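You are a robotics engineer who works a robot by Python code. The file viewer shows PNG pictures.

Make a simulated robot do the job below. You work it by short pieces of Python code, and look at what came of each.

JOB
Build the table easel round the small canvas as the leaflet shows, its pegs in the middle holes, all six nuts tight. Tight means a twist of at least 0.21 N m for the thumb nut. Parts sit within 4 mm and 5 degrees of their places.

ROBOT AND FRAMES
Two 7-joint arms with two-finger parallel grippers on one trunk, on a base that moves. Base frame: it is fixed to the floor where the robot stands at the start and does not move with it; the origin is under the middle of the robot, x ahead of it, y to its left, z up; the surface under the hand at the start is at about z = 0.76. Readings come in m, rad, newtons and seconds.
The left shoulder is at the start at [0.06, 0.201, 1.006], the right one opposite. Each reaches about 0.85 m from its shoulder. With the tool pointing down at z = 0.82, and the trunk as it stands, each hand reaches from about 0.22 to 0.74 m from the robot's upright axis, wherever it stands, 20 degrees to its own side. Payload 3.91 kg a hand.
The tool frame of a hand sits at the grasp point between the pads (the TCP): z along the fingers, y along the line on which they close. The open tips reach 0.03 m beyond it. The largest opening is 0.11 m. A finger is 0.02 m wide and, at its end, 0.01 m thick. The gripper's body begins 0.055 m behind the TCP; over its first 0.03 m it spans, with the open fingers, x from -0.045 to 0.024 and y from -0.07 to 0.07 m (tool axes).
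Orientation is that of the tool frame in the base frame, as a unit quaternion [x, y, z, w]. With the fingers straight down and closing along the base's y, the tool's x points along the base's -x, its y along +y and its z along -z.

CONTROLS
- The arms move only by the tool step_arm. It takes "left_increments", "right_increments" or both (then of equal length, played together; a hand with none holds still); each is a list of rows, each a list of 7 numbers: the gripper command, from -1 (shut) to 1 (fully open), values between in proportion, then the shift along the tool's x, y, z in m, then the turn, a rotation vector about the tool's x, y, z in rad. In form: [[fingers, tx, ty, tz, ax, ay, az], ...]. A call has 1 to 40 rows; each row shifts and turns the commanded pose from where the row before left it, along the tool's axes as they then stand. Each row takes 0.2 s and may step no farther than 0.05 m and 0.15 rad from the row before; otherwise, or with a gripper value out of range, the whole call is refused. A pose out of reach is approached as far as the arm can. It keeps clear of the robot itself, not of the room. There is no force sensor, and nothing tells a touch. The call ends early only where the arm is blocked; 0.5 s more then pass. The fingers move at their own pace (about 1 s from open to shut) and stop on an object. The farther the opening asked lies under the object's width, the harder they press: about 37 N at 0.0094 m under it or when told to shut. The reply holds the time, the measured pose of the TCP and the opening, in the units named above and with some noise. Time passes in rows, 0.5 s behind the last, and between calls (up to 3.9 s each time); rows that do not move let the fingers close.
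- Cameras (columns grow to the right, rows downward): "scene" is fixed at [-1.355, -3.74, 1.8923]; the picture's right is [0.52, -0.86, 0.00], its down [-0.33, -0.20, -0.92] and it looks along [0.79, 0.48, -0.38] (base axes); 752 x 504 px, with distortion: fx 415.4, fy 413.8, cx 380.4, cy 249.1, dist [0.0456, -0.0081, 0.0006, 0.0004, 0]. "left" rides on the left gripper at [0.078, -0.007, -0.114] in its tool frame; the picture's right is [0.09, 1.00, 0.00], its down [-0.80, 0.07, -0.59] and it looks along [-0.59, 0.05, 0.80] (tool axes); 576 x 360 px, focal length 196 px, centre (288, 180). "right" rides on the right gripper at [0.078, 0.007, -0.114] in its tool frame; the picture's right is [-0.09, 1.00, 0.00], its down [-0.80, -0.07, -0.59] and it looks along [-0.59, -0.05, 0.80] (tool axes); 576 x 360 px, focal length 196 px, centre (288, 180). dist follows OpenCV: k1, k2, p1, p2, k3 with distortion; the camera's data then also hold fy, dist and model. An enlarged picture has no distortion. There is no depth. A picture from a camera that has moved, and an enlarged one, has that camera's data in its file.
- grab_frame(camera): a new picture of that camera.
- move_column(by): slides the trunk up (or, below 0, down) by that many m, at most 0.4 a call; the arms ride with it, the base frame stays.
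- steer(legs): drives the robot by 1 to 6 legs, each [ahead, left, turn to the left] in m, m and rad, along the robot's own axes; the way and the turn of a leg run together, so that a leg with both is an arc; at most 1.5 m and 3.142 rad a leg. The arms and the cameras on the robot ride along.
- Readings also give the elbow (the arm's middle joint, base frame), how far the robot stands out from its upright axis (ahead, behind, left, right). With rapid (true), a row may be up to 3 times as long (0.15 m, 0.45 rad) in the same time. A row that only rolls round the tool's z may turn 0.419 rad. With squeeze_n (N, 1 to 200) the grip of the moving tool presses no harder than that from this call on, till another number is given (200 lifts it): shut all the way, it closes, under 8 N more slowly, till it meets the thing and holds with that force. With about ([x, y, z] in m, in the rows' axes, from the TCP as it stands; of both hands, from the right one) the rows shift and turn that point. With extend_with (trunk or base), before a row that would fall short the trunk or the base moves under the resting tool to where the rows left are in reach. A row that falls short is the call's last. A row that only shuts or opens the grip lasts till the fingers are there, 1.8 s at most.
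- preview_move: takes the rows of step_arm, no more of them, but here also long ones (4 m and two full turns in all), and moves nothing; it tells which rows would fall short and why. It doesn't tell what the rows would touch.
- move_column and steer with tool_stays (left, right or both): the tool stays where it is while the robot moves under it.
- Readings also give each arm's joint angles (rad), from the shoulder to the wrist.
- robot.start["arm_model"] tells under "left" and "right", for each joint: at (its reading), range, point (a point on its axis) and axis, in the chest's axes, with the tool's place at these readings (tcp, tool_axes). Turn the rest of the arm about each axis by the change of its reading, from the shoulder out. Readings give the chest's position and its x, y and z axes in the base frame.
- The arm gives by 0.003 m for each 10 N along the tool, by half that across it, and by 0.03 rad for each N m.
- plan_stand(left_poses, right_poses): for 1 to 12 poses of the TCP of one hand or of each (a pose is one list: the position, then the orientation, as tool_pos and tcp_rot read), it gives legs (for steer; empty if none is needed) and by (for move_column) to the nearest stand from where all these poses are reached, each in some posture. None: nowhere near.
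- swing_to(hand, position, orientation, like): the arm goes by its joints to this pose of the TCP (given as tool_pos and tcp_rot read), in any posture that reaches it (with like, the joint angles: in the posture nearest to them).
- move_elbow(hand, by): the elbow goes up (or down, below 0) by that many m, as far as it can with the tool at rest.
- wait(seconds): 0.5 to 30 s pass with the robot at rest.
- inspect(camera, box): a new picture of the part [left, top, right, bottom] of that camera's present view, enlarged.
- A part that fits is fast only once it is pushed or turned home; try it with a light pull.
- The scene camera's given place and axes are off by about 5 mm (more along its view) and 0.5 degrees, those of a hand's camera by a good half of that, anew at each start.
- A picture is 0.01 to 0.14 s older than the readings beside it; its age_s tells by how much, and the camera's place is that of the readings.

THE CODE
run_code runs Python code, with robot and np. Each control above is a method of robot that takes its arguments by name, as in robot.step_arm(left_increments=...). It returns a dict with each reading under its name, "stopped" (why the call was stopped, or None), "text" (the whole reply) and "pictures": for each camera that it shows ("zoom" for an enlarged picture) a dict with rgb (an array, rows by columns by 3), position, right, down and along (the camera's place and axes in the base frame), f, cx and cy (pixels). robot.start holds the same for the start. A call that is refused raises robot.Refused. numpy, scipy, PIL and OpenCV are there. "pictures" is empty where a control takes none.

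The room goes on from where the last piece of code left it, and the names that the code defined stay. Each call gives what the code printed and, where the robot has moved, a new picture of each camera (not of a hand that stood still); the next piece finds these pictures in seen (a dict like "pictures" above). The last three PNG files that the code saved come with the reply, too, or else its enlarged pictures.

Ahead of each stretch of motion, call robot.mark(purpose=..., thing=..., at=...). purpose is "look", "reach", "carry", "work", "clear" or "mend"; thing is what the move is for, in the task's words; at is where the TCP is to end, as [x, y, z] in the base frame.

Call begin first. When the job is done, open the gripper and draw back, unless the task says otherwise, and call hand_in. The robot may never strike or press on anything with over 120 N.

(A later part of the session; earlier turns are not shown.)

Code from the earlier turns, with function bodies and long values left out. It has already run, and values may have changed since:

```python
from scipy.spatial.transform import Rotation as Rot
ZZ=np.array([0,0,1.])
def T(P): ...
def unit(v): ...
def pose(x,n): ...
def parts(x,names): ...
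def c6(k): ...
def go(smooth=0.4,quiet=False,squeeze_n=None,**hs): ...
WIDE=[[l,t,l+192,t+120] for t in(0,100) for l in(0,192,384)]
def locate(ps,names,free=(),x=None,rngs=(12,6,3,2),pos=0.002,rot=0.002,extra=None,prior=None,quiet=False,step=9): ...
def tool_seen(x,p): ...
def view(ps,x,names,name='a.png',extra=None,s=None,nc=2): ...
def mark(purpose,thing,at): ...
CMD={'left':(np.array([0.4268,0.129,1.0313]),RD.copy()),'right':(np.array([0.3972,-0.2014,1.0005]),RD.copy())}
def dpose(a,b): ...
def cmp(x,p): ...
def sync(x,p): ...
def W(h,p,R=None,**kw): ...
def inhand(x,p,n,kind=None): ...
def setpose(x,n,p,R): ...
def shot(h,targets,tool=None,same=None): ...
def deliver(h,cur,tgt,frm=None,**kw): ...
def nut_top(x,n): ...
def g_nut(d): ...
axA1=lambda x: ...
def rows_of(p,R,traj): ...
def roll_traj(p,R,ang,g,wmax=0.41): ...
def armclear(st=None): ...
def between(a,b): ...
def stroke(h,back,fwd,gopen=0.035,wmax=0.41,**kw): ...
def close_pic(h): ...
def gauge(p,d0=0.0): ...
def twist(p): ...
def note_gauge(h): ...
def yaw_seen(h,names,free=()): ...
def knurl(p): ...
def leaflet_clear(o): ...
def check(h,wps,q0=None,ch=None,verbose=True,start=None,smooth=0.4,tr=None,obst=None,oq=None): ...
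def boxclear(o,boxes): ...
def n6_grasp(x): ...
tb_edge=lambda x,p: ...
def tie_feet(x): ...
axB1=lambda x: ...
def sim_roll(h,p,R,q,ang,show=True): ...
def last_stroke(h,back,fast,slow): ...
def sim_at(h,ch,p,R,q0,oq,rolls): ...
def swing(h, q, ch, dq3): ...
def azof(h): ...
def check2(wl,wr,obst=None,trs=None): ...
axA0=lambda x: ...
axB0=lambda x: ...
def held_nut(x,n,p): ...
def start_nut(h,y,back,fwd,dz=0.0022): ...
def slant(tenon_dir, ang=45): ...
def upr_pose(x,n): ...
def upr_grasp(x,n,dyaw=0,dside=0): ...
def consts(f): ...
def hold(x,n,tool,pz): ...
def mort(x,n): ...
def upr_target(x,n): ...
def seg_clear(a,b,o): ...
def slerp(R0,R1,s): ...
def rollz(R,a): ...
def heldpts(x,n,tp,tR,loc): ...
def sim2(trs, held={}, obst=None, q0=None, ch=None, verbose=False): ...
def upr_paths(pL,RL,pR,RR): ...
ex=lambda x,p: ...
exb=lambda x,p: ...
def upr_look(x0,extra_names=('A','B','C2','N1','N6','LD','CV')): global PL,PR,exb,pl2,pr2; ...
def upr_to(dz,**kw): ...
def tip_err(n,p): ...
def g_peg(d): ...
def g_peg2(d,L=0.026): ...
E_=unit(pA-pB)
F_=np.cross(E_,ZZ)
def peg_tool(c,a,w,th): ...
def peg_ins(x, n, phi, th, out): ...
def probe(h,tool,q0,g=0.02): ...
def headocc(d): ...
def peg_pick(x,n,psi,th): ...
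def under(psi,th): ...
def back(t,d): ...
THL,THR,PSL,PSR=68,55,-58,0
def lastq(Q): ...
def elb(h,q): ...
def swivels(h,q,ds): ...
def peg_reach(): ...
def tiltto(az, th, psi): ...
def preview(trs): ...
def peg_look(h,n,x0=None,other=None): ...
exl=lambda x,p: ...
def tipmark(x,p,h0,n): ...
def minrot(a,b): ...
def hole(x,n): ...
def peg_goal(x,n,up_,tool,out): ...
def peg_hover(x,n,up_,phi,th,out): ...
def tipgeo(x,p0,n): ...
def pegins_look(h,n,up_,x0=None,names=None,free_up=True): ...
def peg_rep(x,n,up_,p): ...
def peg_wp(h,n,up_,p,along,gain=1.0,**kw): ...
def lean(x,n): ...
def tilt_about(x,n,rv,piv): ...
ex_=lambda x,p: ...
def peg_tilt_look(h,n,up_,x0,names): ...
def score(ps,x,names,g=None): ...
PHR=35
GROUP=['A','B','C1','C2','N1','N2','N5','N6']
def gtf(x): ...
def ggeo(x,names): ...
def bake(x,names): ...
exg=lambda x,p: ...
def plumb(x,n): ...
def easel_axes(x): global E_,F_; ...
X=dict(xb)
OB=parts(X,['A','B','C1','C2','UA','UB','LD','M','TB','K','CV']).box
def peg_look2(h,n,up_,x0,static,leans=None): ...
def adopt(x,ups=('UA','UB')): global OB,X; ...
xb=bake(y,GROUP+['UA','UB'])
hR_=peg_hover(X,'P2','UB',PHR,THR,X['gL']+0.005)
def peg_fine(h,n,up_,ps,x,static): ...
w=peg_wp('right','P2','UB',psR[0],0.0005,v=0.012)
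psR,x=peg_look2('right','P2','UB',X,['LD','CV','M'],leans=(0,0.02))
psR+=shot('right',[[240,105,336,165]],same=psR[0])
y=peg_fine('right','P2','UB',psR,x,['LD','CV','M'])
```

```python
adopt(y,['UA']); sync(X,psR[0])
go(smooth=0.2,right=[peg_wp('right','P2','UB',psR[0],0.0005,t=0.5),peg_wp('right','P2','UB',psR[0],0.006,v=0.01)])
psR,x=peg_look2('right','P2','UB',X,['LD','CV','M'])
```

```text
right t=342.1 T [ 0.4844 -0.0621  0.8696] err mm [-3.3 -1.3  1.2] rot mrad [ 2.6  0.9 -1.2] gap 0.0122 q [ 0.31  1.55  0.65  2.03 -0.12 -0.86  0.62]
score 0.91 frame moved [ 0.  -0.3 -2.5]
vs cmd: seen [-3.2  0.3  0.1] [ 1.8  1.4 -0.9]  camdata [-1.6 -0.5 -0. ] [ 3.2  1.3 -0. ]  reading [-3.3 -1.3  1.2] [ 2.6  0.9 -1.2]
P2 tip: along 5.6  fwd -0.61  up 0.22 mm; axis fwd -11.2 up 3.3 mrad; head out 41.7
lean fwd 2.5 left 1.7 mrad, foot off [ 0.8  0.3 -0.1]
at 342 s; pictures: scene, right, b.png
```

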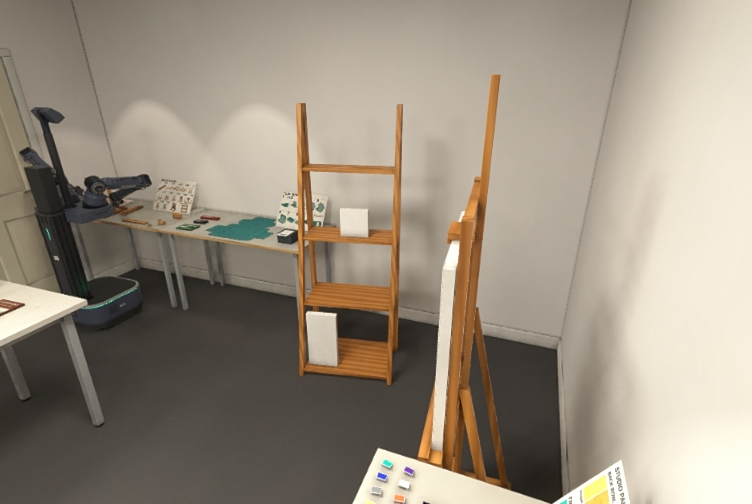

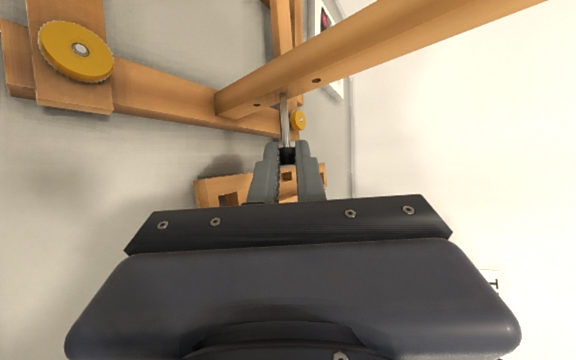

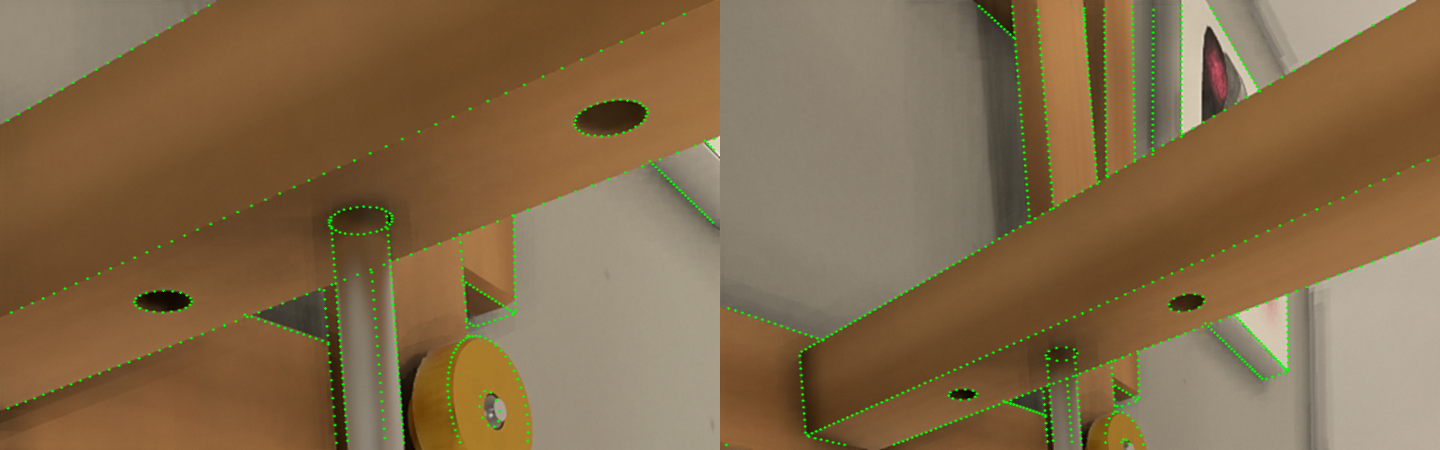

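```python
aB=hole(X,'UB')[1]; print(T(aB),T(E_))
go(smooth=0.3,right=[dict(p=CMD['right'][0]+0.0003*F_+0.003*aB,v=0.012),dict(p=CMD['right'][0]+0.0003*F_+0.013*aB,v=0.015)])
psR,x=peg_look2('right','P2','UB',X,['LD','CV','M'])
```

```text
[-0.156   0.9878  0.    ] [-0.1655  0.9862  0.    ]
right t=344.0 T [ 0.4843 -0.0494  0.8693] err mm [-1.7 -1.5  0.9] rot mrad [ 3.7 -1.1  0.4] gap 0.0122 q [ 0.28  1.57  0.66  2.01 -0.1  -0.87  0.62]
score 0.92 frame moved [-0.1 -0.7 -0.2]
vs cmd: seen [-2.8 -0.  -0.5] [2.2 0.9 0.4]  camdata [-1.4 -1.5  0.8] [3.3 0.6 2.1]  reading [-1.7 -1.5  0.9] [ 3.7 -1.1  0.4]
P2 tip: along 18.4  fwd -0.24  up -0.27 mm; axis fwd -9.4 up 3.6 mrad; head out 28.9
lean fwd 3.7 left 2.8 mrad, foot off [ 0.7  0.5 -0.2]
at 344 s; pictures: scene, right, b.png
```

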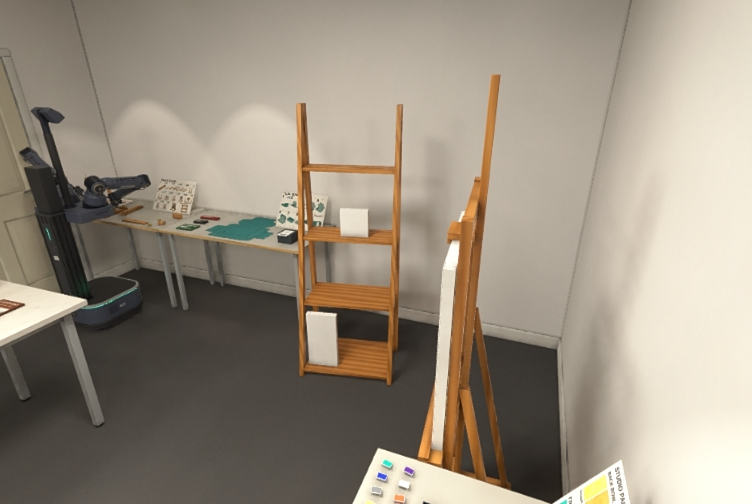

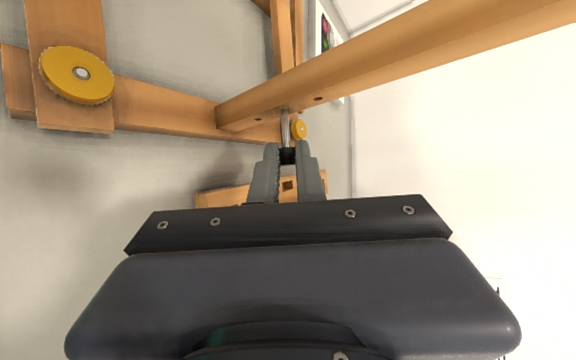

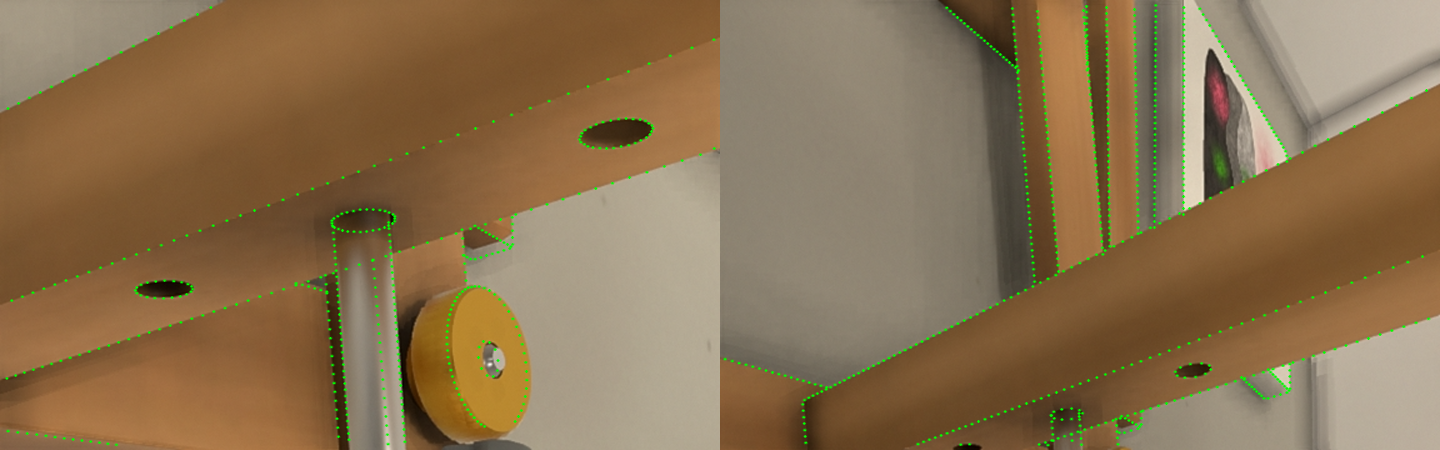

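```python
xR=x
psL,xl=peg_look2('left','P1','UA',X,['M','CV'],leans=(0.044,))
y=dict(xl); plumb(y,'UA')
cur,tgt=peg_goal(y,'P1','UA',tool_seen(xl,psL[0]),0.0293)
print(dpose(tgt,cur))
wl=[deliver('left',cur,tgt,t=0.8)]
wr=[dict(p=CMD['right'][0]+0.0003*ZZ+0.0002*F_+0.0141*aB,v=0.015)]
mark('work','pegs',wr[0]['p'])
go(smooth=0.3,left=wl,right=wr)
adopt(xl,['UA'])
psL,xl=peg_look2('left','P1','UA',X,['M','CV'],leans=(-0.02,0,0.022,0.044))
psR,xr=peg_look2('right','P2','UB',X,['LD','CV','M'],leans=(0,0.022))
```

```text
score 0.94 frame moved [-0.4 -2.7  0.5]
vs cmd: seen [-1.2 -0.5  0.4] [ 2.  -1.   1.3]  camdata [1.6 3.5 2.3] [1.5 1.1 1.8]  reading [0.6 2.6 1.7] [1.4 0.5 1.7]
P1 tip: along 19.6  fwd 0.84  up -1.84 mm; axis fwd -3.1 up -32.5 mrad; head out 27.7
lean fwd -2.0 left -37.3 mrad, foot off [-0.2 -0.5  0.6]
(array([-1.3,  4.8, -0.7]), array([-32. ,  -5.3,  -0. ]))
left t=346.3 T [0.4382 0.2594 0.8749] err mm [1.9 0.5 0. ] rot mrad [ 0.3 -0.6  1. ] gap 0.0121 q [ 1.38  0.71  0.52  1.95  0.59  0.29 -0.06]
right t=346.3 T [ 0.4833 -0.0358  0.8703] err mm [-0.7 -1.8  1.6] rot mrad [ 1.3 -1.5 -0.7] gap 0.0122 q [ 0.24  1.58  0.67  1.99 -0.08 -0.89  0.61]
score 0.93 frame moved [-0.3  1.9 -2. ]
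vs cmd: seen [-0.2 -1.5  0. ] [ 0.8 -2.5  0.8]  camdata [3.6 2.5 2.4] [ 1.2 -2.   3.2]  reading [1.9 0.5 0. ] [ 0.3 -0.6  1. ]
P1 tip: along 20.6  fwd 0.86  up -0.89 mm; axis fwd -2.1 up 1.4 mrad; head out 26.7
lean fwd -4.4 left -0.4 mrad, foot off [ 0.1 -0.4  0.6]
score 0.62 frame moved [-0.1  4.4 -1.5]
vs cmd: seen [-2.5 -1.5 -0.1] [ 1.1 -1.7 -1. ]  camdata [-1.4 -2.3  1.6] [ 3.6 -0.9 -1.5]  reading [-0.7 -1.8  1.6] [ 1.3 -1.5 -0.7]
P2 tip: along 25.8  fwd 0.87  up -0.49 mm; axis fwd 17.6 up 2.0 mrad; head out 21.4
lean fwd 5.5 left 43.5 mrad, foot off [0.3 0.1 0.3]
at 346 s; pictures: scene, right, left, a.png, b.png
```

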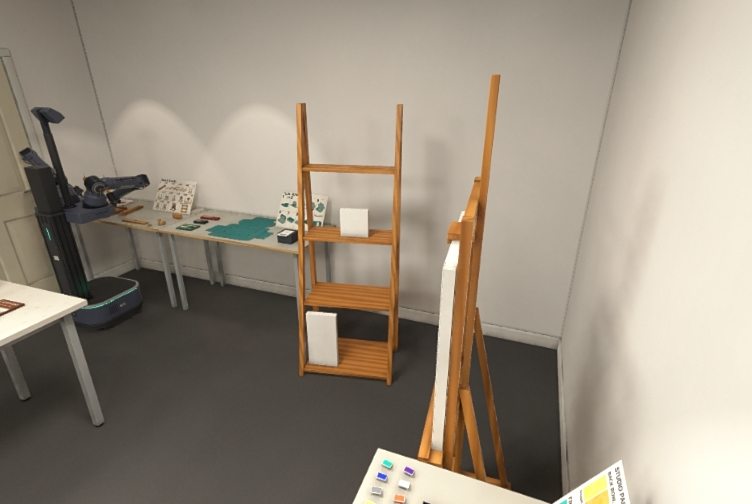

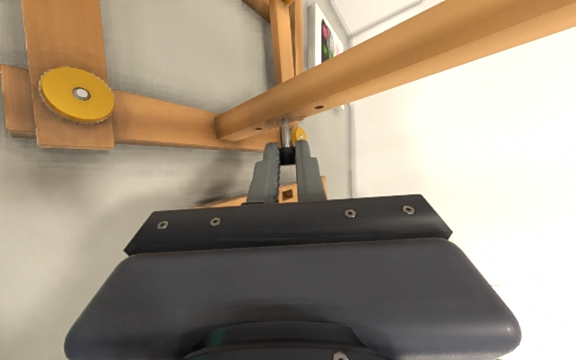

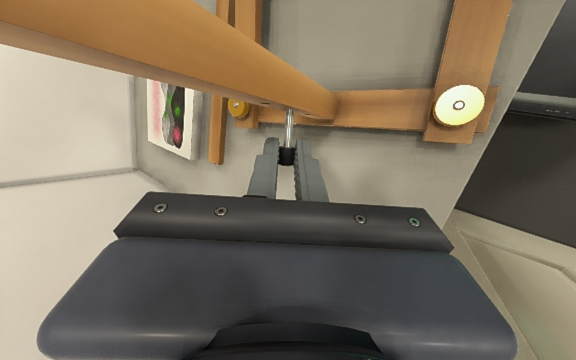

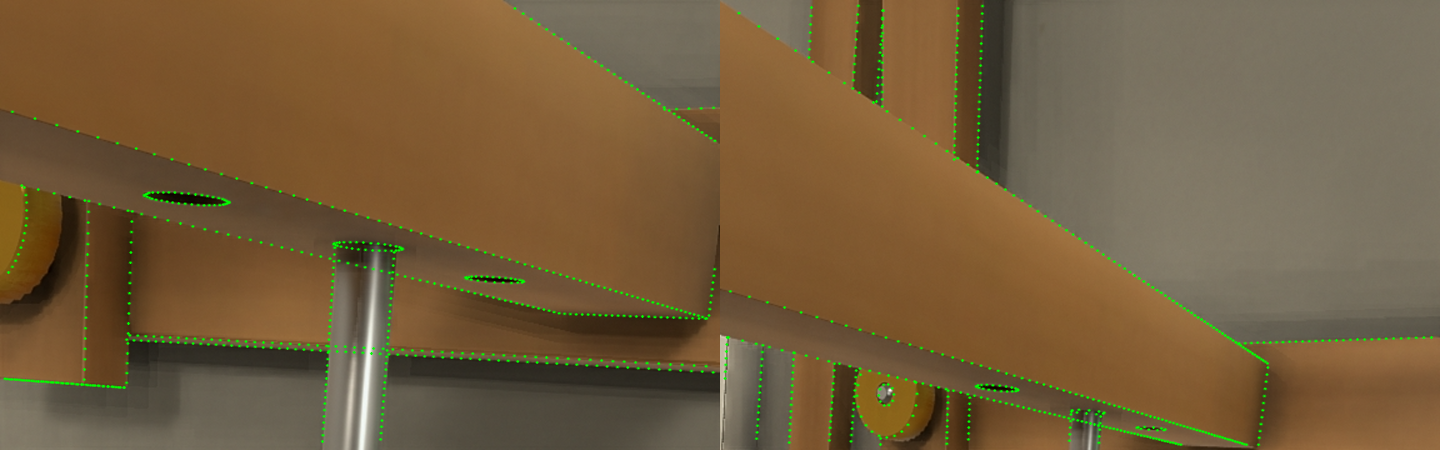

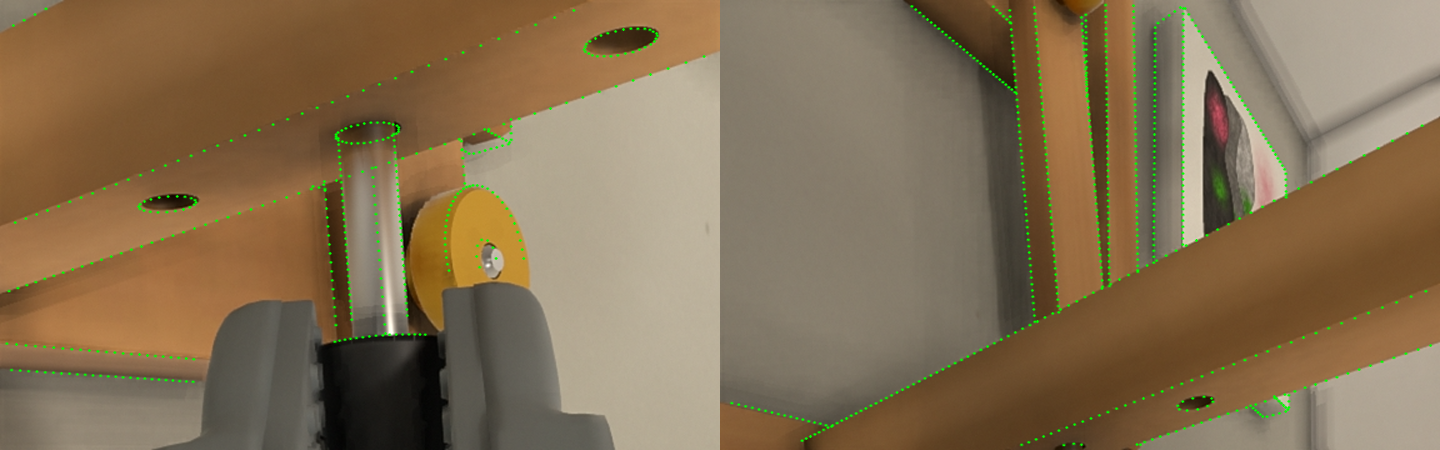

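```python
def refit_both(x,psL,psR,quiet=False):
    x=dict(x); x.update(Gu=0.,Gv=0.,Ga=0.,Gz=0.,Gr=0.)
    pri={'Gu':.001,'Gv':.002,'Ga':.003}
    for n in('UA','UB'): pri.update({n+'u':.0005,n+'v':.0005,n+'z':.0005,n+'a':.03,n+'r':.04,n+'p':.04})
    exg=lambda x,p:ggeo(x,GROUP+['UA','UB'])+inhand(x,psL[0],'P1')+inhand(x,psR[0],'P2')
    x=locate(psL+psR,['M','CV','LD'],list(pri),x=x,prior=pri,extra=exg,rngs=(16,10,6,4,3,2),quiet=True)
    view([psL[3],psR[3],psL[1],psR[1]],x,['M','CV','LD'],'a.png',extra=exg)
    print('scores %.2f %.2f'%(score(psL,x,None,ggeo(x,['UA'])),score(psR,x,None,ggeo(x,['UB']))))
    x=bake(x,GROUP+['UA','UB'])
    for n,u_,p in(('P1','UA',psL[0]),('P2','UB',psR[0])): cmp(x,p); peg_rep(x,n,u_,p); print(lean(x,u_))
    print(T(mort(x,'A')[0])); return x
y=dict(xr)
for k in c6(psL[0]['shot']): y[k]=xl[k]
d=mort(xr,'A')[0]-mort(xl,'A')[0]; print(T(d))
for k,v in zip(c6(psL[0]['shot'])[3:],d): y[k]+=v
p_,R_=pose(xl,'UA'); setpose(y,'UA',p_+d,R_)
x=refit_both(y,psL,psR)
```

```text
[0.0002 0.0025 0.    ]
scores 0.93 0.93
vs cmd: seen [-0.3  0.9  0.1] [ 1.  -2.3  1.1]  camdata [3.6 2.5 2.4] [ 1.2 -2.   3.2]  reading [1.9 0.5 0. ] [ 0.3 -0.6  1. ]
P1 tip: along 20.6  fwd 0.87  up -1.03 mm; axis fwd -2.1 up 1.2 mrad; head out 26.7
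lean fwd -4.7 left -0.5 mrad, foot off [ 0.1 -0.4  0.7]
vs cmd: seen [-2.7 -1.6 -0.1] [ 1.2 -1.9 -1.1]  camdata [-1.4 -2.3  1.6] [ 3.6 -0.9 -1.5]  reading [-0.7 -1.8  1.6] [ 1.3 -1.5 -0.7]
P2 tip: along 25.5  fwd 0.11  up -0.46 mm; axis fwd 4.1 up 2.1 mrad; head out 21.7
lean fwd 5.9 left 43.9 mrad, foot off [0.8 0.3 0.2]
[0.4542 0.2105 0.7809]
at 346 s; pictures: a.png
```

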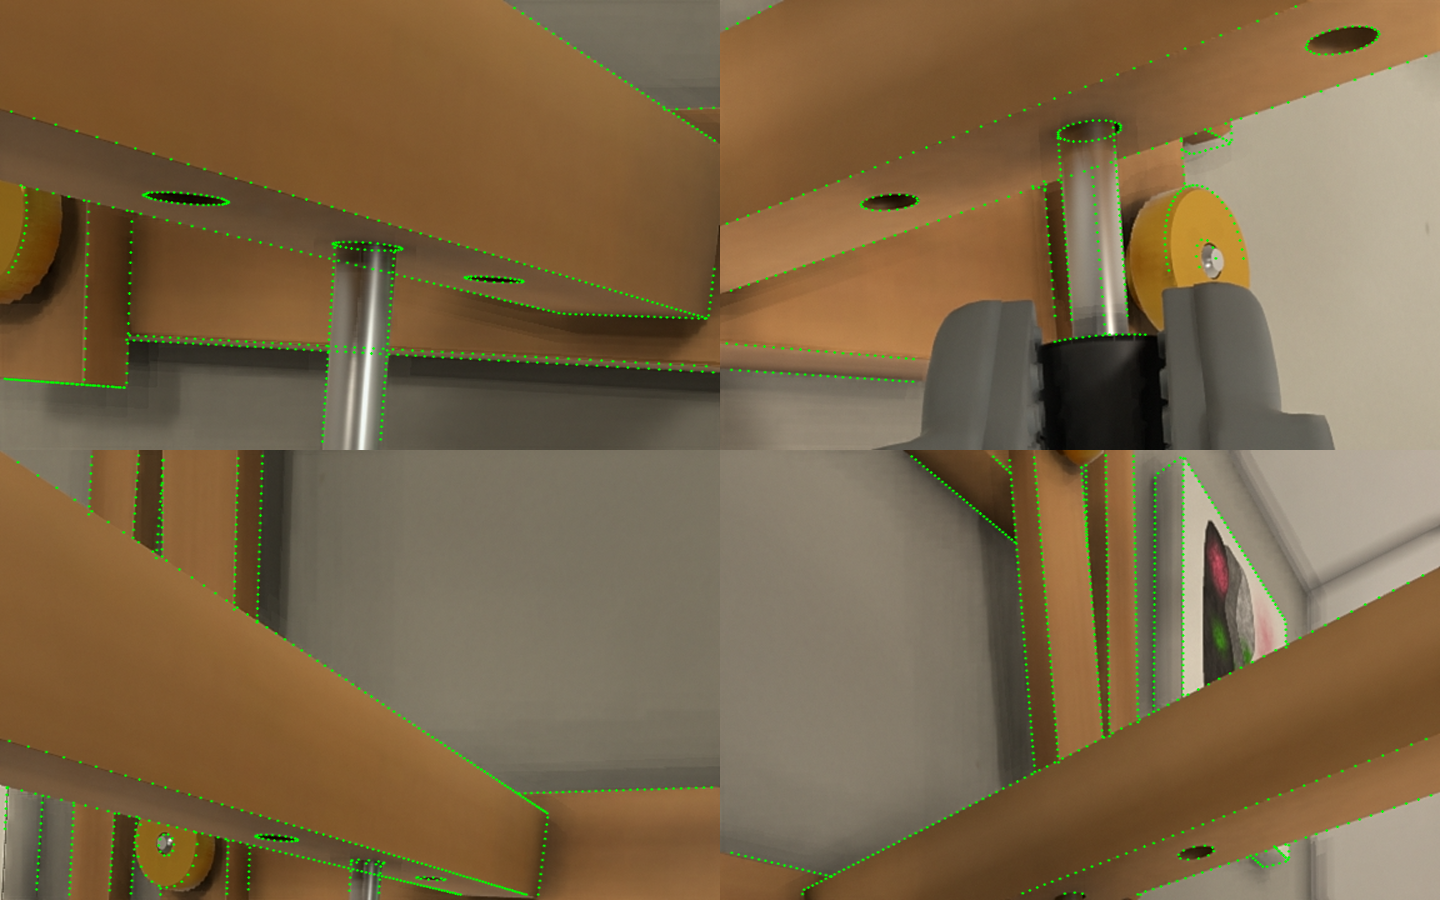

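```python
xs=x; adopt(x)
def tilt_feed(h,up_,ang,dz,feed,t):
    c,_=hole(xs,up_); a=hole(X,up_)[1]; Qr=Rot.from_rotvec(ang*unit(np.cross(a,-ZZ))).as_matrix(); p0,R0=CMD[h]
    p1=c+Qr@(p0-c)+dz*ZZ
    return [dict(p=p1+0.25*feed*(Qr@a),R=Qr@R0,t=0.3*t),dict(p=p1+feed*(Qr@a),t=0.7*t)]
wl=tilt_feed('left','UA',0.028,0.0010,0.0150,1.4); wr=tilt_feed('right','UB',0.030,0.0003,0.0065,1.4)
wl[0]['p']=wl[0]['p']-0.0003*F_; wl[1]['p']=wl[1]['p']-0.0003*F_
mark('work','pegs',wl[-1]['p'])
go(smooth=0.3,left=wl,right=wr)
def both_look(x0,lA,lB):
    psL=shot('left',WIDE[:3]); psL+=shot('left',[(hole(x0,'UA')[0],96)],same=psL[0])
    psR=shot('right',WIDE[:3]); psR+=shot('right',[(hole(x0,'UB')[0],96)],same=psR[0])
    x=dict(x0); x.update(Gu=0.,Gv=0.,Ga=0.,Gz=0.,Gr=0.)
    x=locate(psR[:3],['LD','CV','M'],['Gu','Gv','Ga'],x=x,extra=lambda x,p:ggeo(x,GROUP)+ggeo(x,['UB']).occ(),rngs=(25,16,10,6,3,2),quiet=True,prior={'Gu':.002,'Gv':.004,'Ga':.005})
    x=locate(psL[:3],[],[],x=x,extra=lambda x,p:ggeo(x,GROUP)+ggeo(x,['UA']).occ(),rngs=(25,16,10,6,3,2),quiet=True,pos=0.004)
    print('frame moved',np.round([x['Gu']*1e3,x['Gv']*1e3,x['Ga']*1e3],1)); x=bake(x,GROUP+['UA','UB'])
    for up_,ps,ls in(('UA',psL,lA),('UB',psR,lB)):
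        best=None; pri={up_+'u':.0005,up_+'v':.0005,up_+'z':.0005,up_+'a':.05,up_+'r':.06,up_+'p':.06}
        for t0 in ls:
            y=dict(x); plumb(y,up_); a0=hole(y,up_)[1]; tilt_about(y,up_,t0*np.cross(ZZ,a0),pose(y,up_)[0]+0.011*a0*np.sign(t0))
            y=locate(ps,GROUP+[up_],list(pri),x=y,prior=pri,rngs=(16,10,6,3,2),quiet=True,pos=0.0005)
            sc=score(ps,y,[up_])
            if best is None or sc>best[0]: best=(sc,y)
        x=best[1]
    return psL,psR,refit_both(x,psL,psR)
psL,psR,x=both_look(X,(0,0.022,0.044),(0,0.022,0.044))
```

```text
left t=348.6 T [0.4396 0.2437 0.8784] err mm [1.  0.1 1.8] rot mrad [-1.8 -2.3  1.6] gap 0.0121 q [ 1.38  0.7   0.56  2.01  0.61  0.2  -0.07]
right t=348.6 T [ 0.4814 -0.0281  0.8705] err mm [-1.5 -0.8  0.5] rot mrad [ 4.  -0.8  0.4] gap 0.0122 q [ 0.19  1.58  0.67  1.98 -0.03 -0.92  0.6 ]
frame moved [ 1.4 -6.4  1.3]
scores 0.91 0.98
vs cmd: seen [-0.5 -0.4  0.6] [-0.5 -4.6  0.8]  camdata [2.3 1.  2.4] [ 0.9 -3.5  3.7]  reading [1.  0.1 1.8] [-1.8 -2.3  1.6]
P1 tip: along 27.2  fwd 0.68  up -0.61 mm; axis fwd -4.0 up -25.0 mrad; head out 20.0
lean fwd -9.9 left -33.6 mrad, foot off [ 0.  -0.4  0.6]
vs cmd: seen [-3.1 -1.  -0.1] [ 6.  -0.7 -1.3]  camdata [-2.6 -0.5  1.3] [ 6.2 -0.9 -1.1]  reading [-1.5 -0.8  0.5] [ 4.  -0.8  0.4]
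P2 tip: along 41.8  fwd -0.18  up -0.46 mm; axis fwd 6.9 up -22.9 mrad; head out 5.5
lean fwd 2.3 left 19.0 mrad, foot off [0.9 0.2 0. ]
[0.4553 0.2036 0.7809]
at 349 s; pictures: scene, right, left, a.png
```

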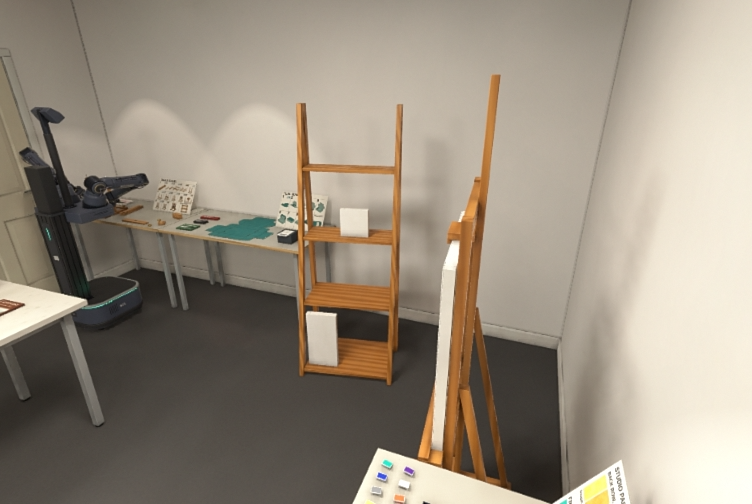

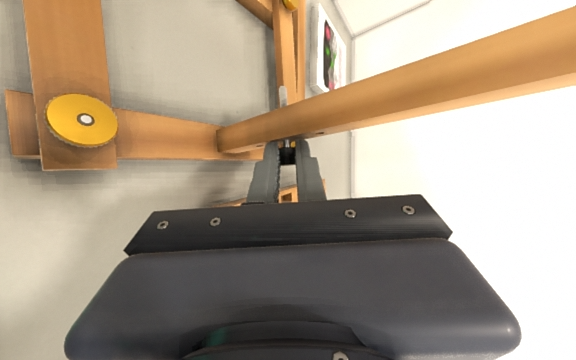

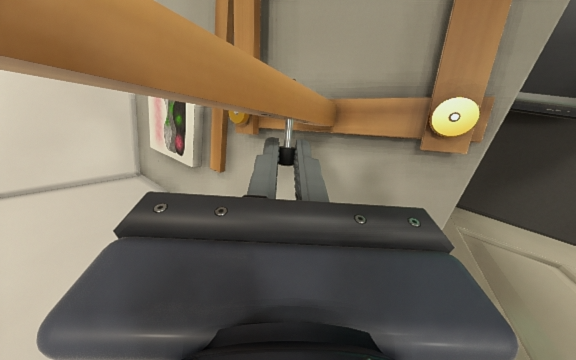

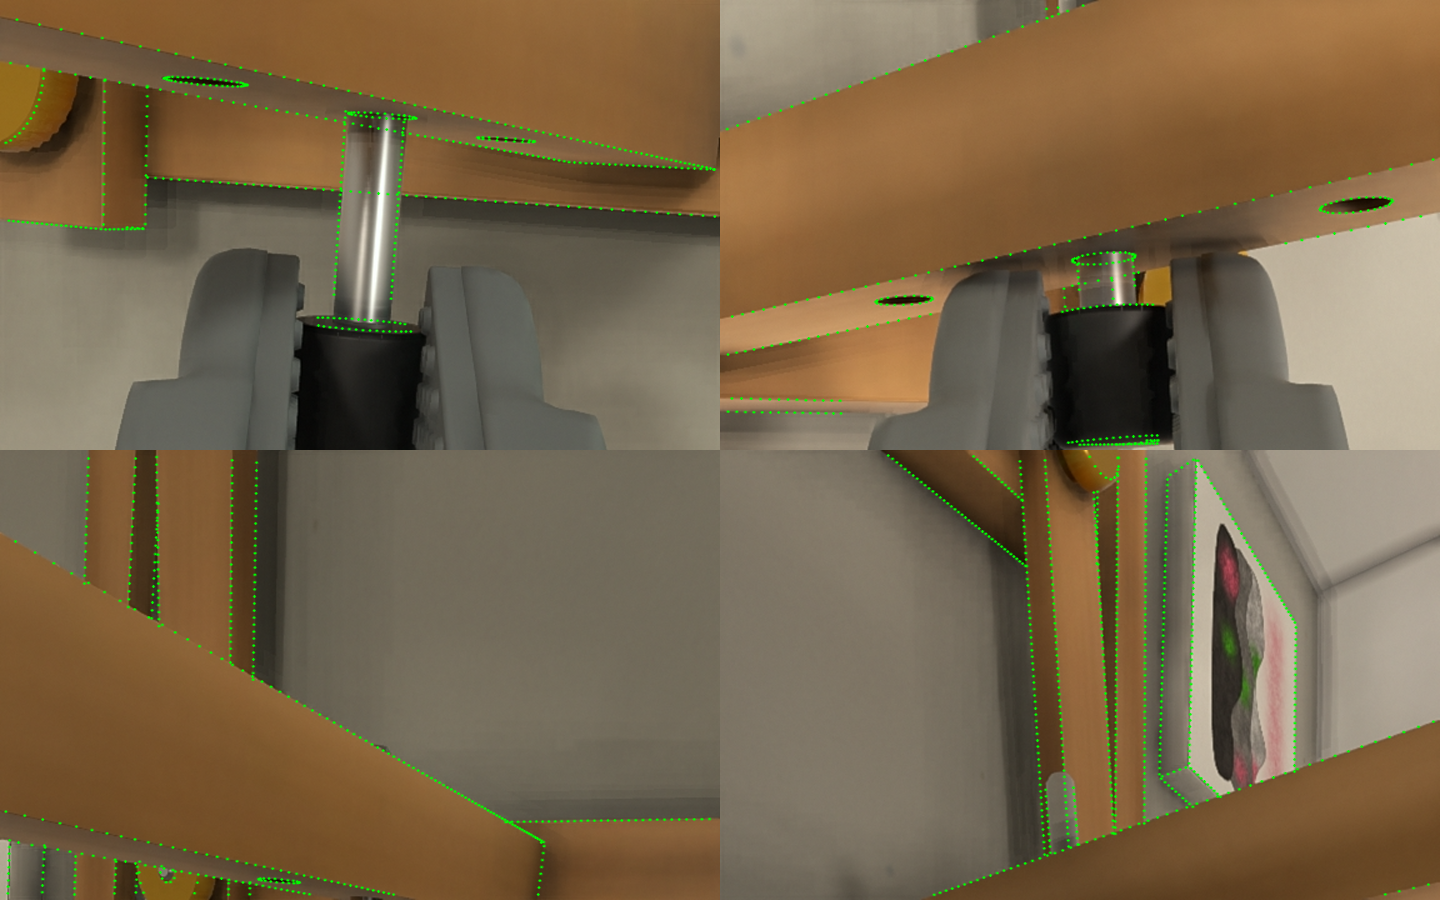

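```python
xs=x; adopt(x)
c,a1=hole(xs,'UA'); p0,R0=CMD['left']; wv=unit(R0[:,2]-(R0[:,2]@a1)*a1)
Qr=Rot.from_rotvec(0.02*np.cross(a1,wv)).as_matrix(); p1=c+Qr@(p0-c)-0.0004*F_
wl=[dict(p=p1+0.001*a1,R=Qr@R0,t=0.4),dict(p=p1+0.0062*a1,t=0.6)]
mark('work','left peg',wl[-1]['p'])
go(smooth=0.3,left=wl)
psL,psR,x=both_look(X,(0.01,0.03,0.044),(0,0.022,0.044))
```

```text
left t=350.1 T [0.4387 0.2376 0.8781] err mm [-0.2  0.6  1.2] rot mrad [-3.9  1.5  3.1] gap 0.0121 q [ 1.38  0.7   0.58  2.04  0.62  0.15 -0.07]
frame moved [ 0.4 -0.5  0.9]
scores 0.93 0.97
vs cmd: seen [-1.1  0.1  0. ] [-3.2 -0.7  1.9]  camdata [1.4 1.6 1.6] [-2.4  0.7  3.9]  reading [-0.2  0.6  1.2] [-3.9  1.5  3.1]
P1 tip: along 36.7  fwd -1.26  up -1.10 mm; axis fwd -91.8 up -39.9 mrad; head out 10.4
lean fwd -14.6 left 0.4 mrad, foot off [-1.1  0.6  0.3]
vs cmd: seen [-3.1 -0.  -0.1] [ 4.4 -1.7 -1.7]  camdata [-2.7 -0.4  1.3] [ 6.1 -1.1 -1. ]  reading [-1.6 -0.7  0.5] [ 5.3 -3.5 -1.3]
P2 tip: along 41.8  fwd -0.12  up -0.60 mm; axis fwd 6.8 up -24.7 mrad; head out 5.5
lean fwd 1.7 left 23.1 mrad, foot off [0.8 0.7 0.1]
[0.4554 0.2037 0.7809]
at 350 s; pictures: scene, left, a.png
```

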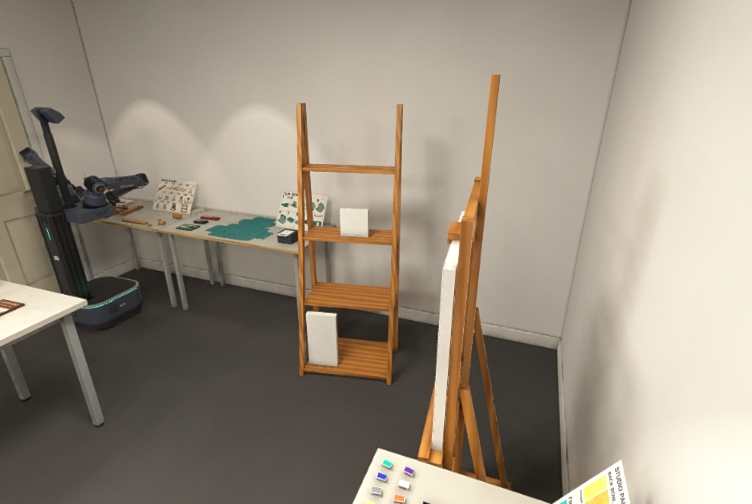

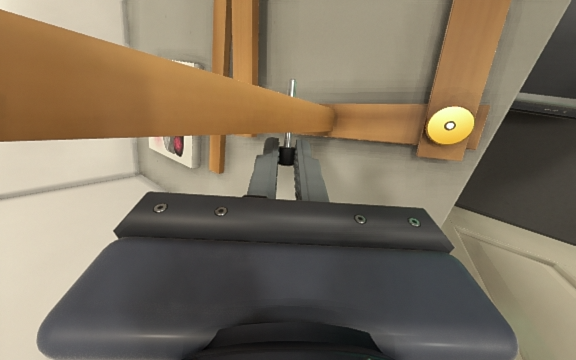

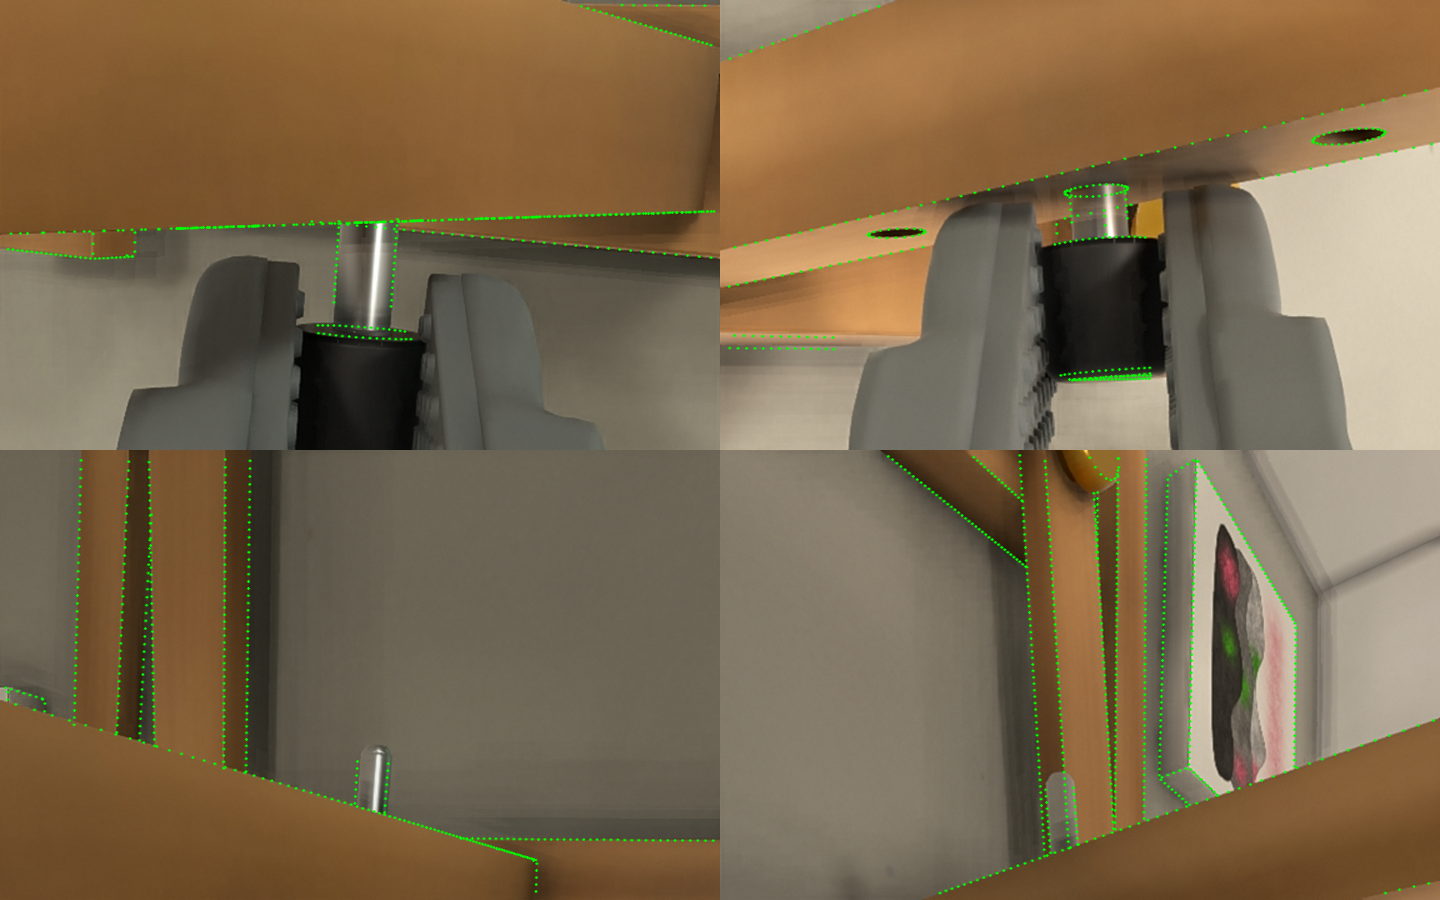

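```python
xs=x; adopt(x)
aA=hole(X,'UA')[1]; aB=hole(X,'UB')[1]
c,_=hole(xs,'UB'); p0,R0=CMD['right']; Qr=Rot.from_rotvec(-0.024*unit(np.cross(aB,-ZZ))).as_matrix(); p1=c+Qr@(p0-c)
wr=[dict(p=p1-0.002*aB,R=Qr@R0,t=0.4),dict(p=p1-0.0116*aB,t=0.8)]
wl=[dict(t=0.3),dict(p=CMD['left'][0]-0.0046*aA,t=0.7)]
mark('work','pegs',wl[-1]['p'])
go(smooth=0.3,left=wl,right=wr)
psL,psR,x=both_look(X,(-0.035,-0.015,0.005),(-0.035,-0.015,0.005))
```

```text
left t=352.2 T [0.4405 0.2417 0.8781] err mm [2.4 0.2 1.2] rot mrad [-3.9  1.5  3.1] gap 0.0121 q [ 1.37  0.7   0.56  2.02  0.62  0.17 -0.07]
right t=352.2 T [ 0.4843 -0.0392  0.8702] err mm [-0.5 -0.2  0.8] rot mrad [3.2 2.3 3.2] gap 0.0122 q [ 0.24  1.57  0.66  1.99 -0.08 -0.88  0.61]
frame moved [ 0.6 -0.7  1.9]
scores 0.91 0.99
vs cmd: seen [-0.2 -0.1  0.3] [-3.1 -0.9  1.9]  camdata [2.2 1.4 2.3] [-3.   2.7  2.5]  reading [2.4 0.2 1.2] [-3.9  1.5  3.1]
P1 tip: along 33.2  fwd -0.49  up -0.40 mm; axis fwd -70.1 up -40.0 mrad; head out 13.9
lean fwd -0.4 left 15.9 mrad, foot off [-1.1  1.   0.1]
vs cmd: seen [-2.4  0.2 -0.4] [4.1 0.2 2.2]  camdata [-1.4 -0.4  0.3] [ 5.   1.7 -0. ]  reading [-0.5 -0.2  0.8] [3.2 2.3 3.2]
P2 tip: along 36.8  fwd -0.05  up 0.50 mm; axis fwd 6.6 up -0.7 mrad; head out 10.5
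lean fwd 2.5 left -37.8 mrad, foot off [ 1.  -0.3  0.3]
[0.4554 0.2029 0.7809]
at 352 s; pictures: scene, right, left, a.png
```

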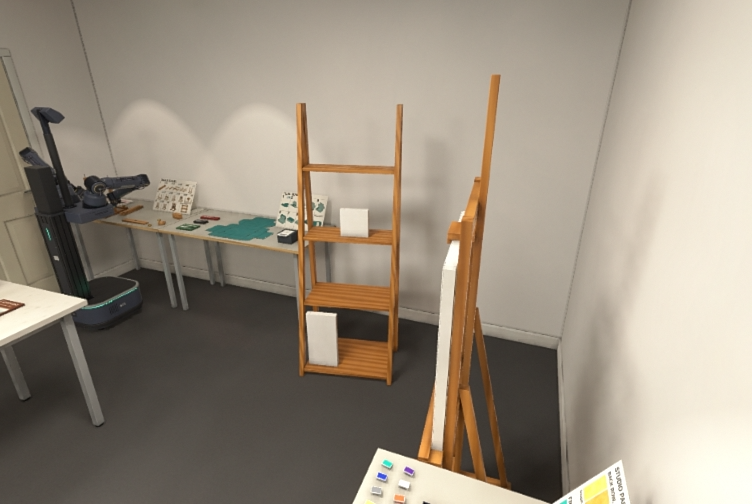

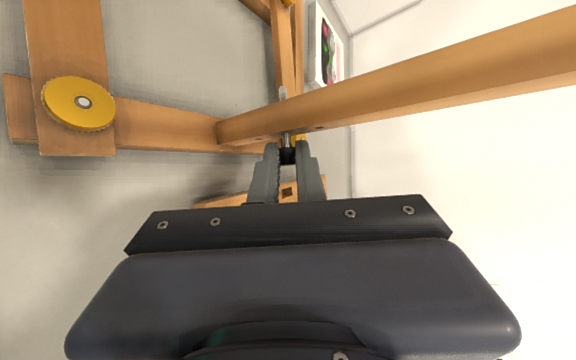

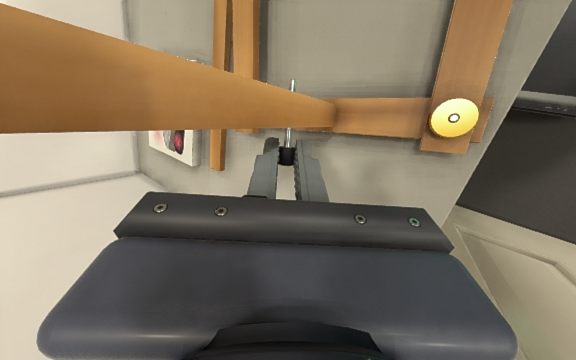

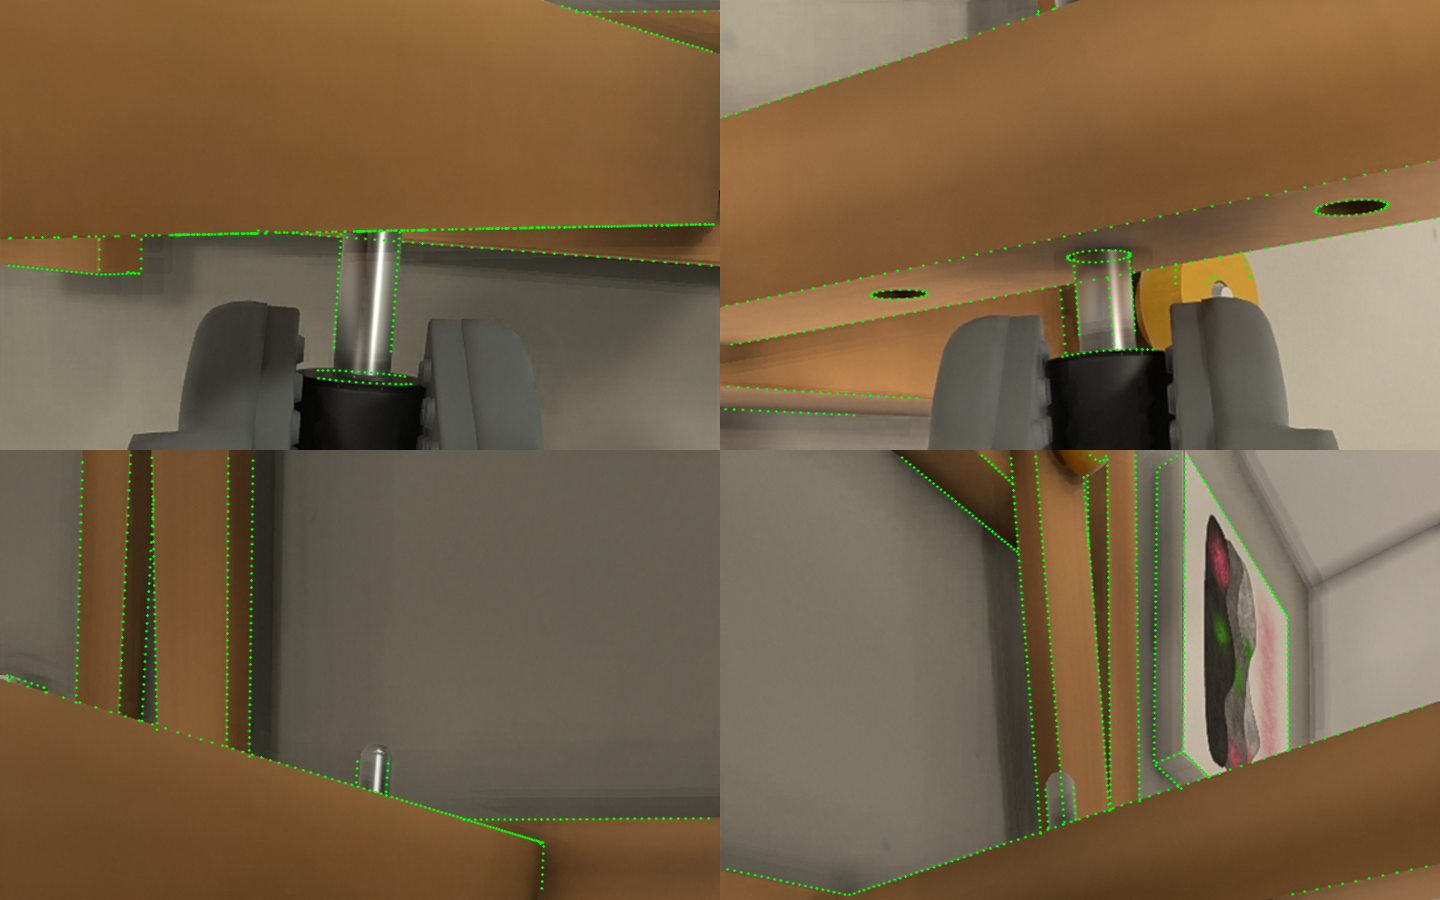

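```python
xs=x; adopt(x)
c,_=hole(xs,'UB'); c=c+0.011*aB; p0,R0=CMD['right']; Qr=Rot.from_rotvec(-0.018*unit(np.cross(aB,-ZZ))).as_matrix(); p1=c+Qr@(p0-c)
mark('work','right peg',p1-0.003*aB)
go(smooth=0.3,right=[dict(p=p1-0.003*aB,R=Qr@R0,t=0.6)])
psL,psR,x=both_look(X,(-0.015,0.005),(-0.035,-0.015,0.005))
```

```text
right t=353.3 T [ 0.4833 -0.0429  0.8705] err mm [-2.  -0.8  1.9] rot mrad [-2.8  4.7  4.1] gap 0.0122 q [ 0.26  1.57  0.66  2.   -0.09 -0.87  0.62]
frame moved [ 0.5 -0.5  0.9]
scores 0.95 0.96
vs cmd: seen [-0.2 -0.5  0.3] [-3.  -0.9  2.5]  camdata [2.3 1.4 2.2] [-3.1  2.8  2.5]  reading [2.5 0.2 1.2] [-3.9  1.5  3.1]
P1 tip: along 33.1  fwd -0.42  up -0.44 mm; axis fwd -68.0 up -40.1 mrad; head out 14.0
lean fwd -1.5 left 15.3 mrad, foot off [-1.   0.9  0.1]
vs cmd: seen [-3.  -0.6 -0.1] [-3.   4.9  2.9]  camdata [-2.4 -1.   0.9] [-2.4  4.2  2.2]  reading [-2.  -0.8  1.9] [-2.8  4.7  4.1]
P2 tip: along 33.2  fwd -0.36  up 0.90 mm; axis fwd 7.2 up 11.1 mrad; head out 14.1
lean fwd -3.9 left -35.2 mrad, foot off [ 0.9 -0.2  0.1]
[0.4553 0.2025 0.7809]
at 353 s; pictures: scene, right, a.png
```

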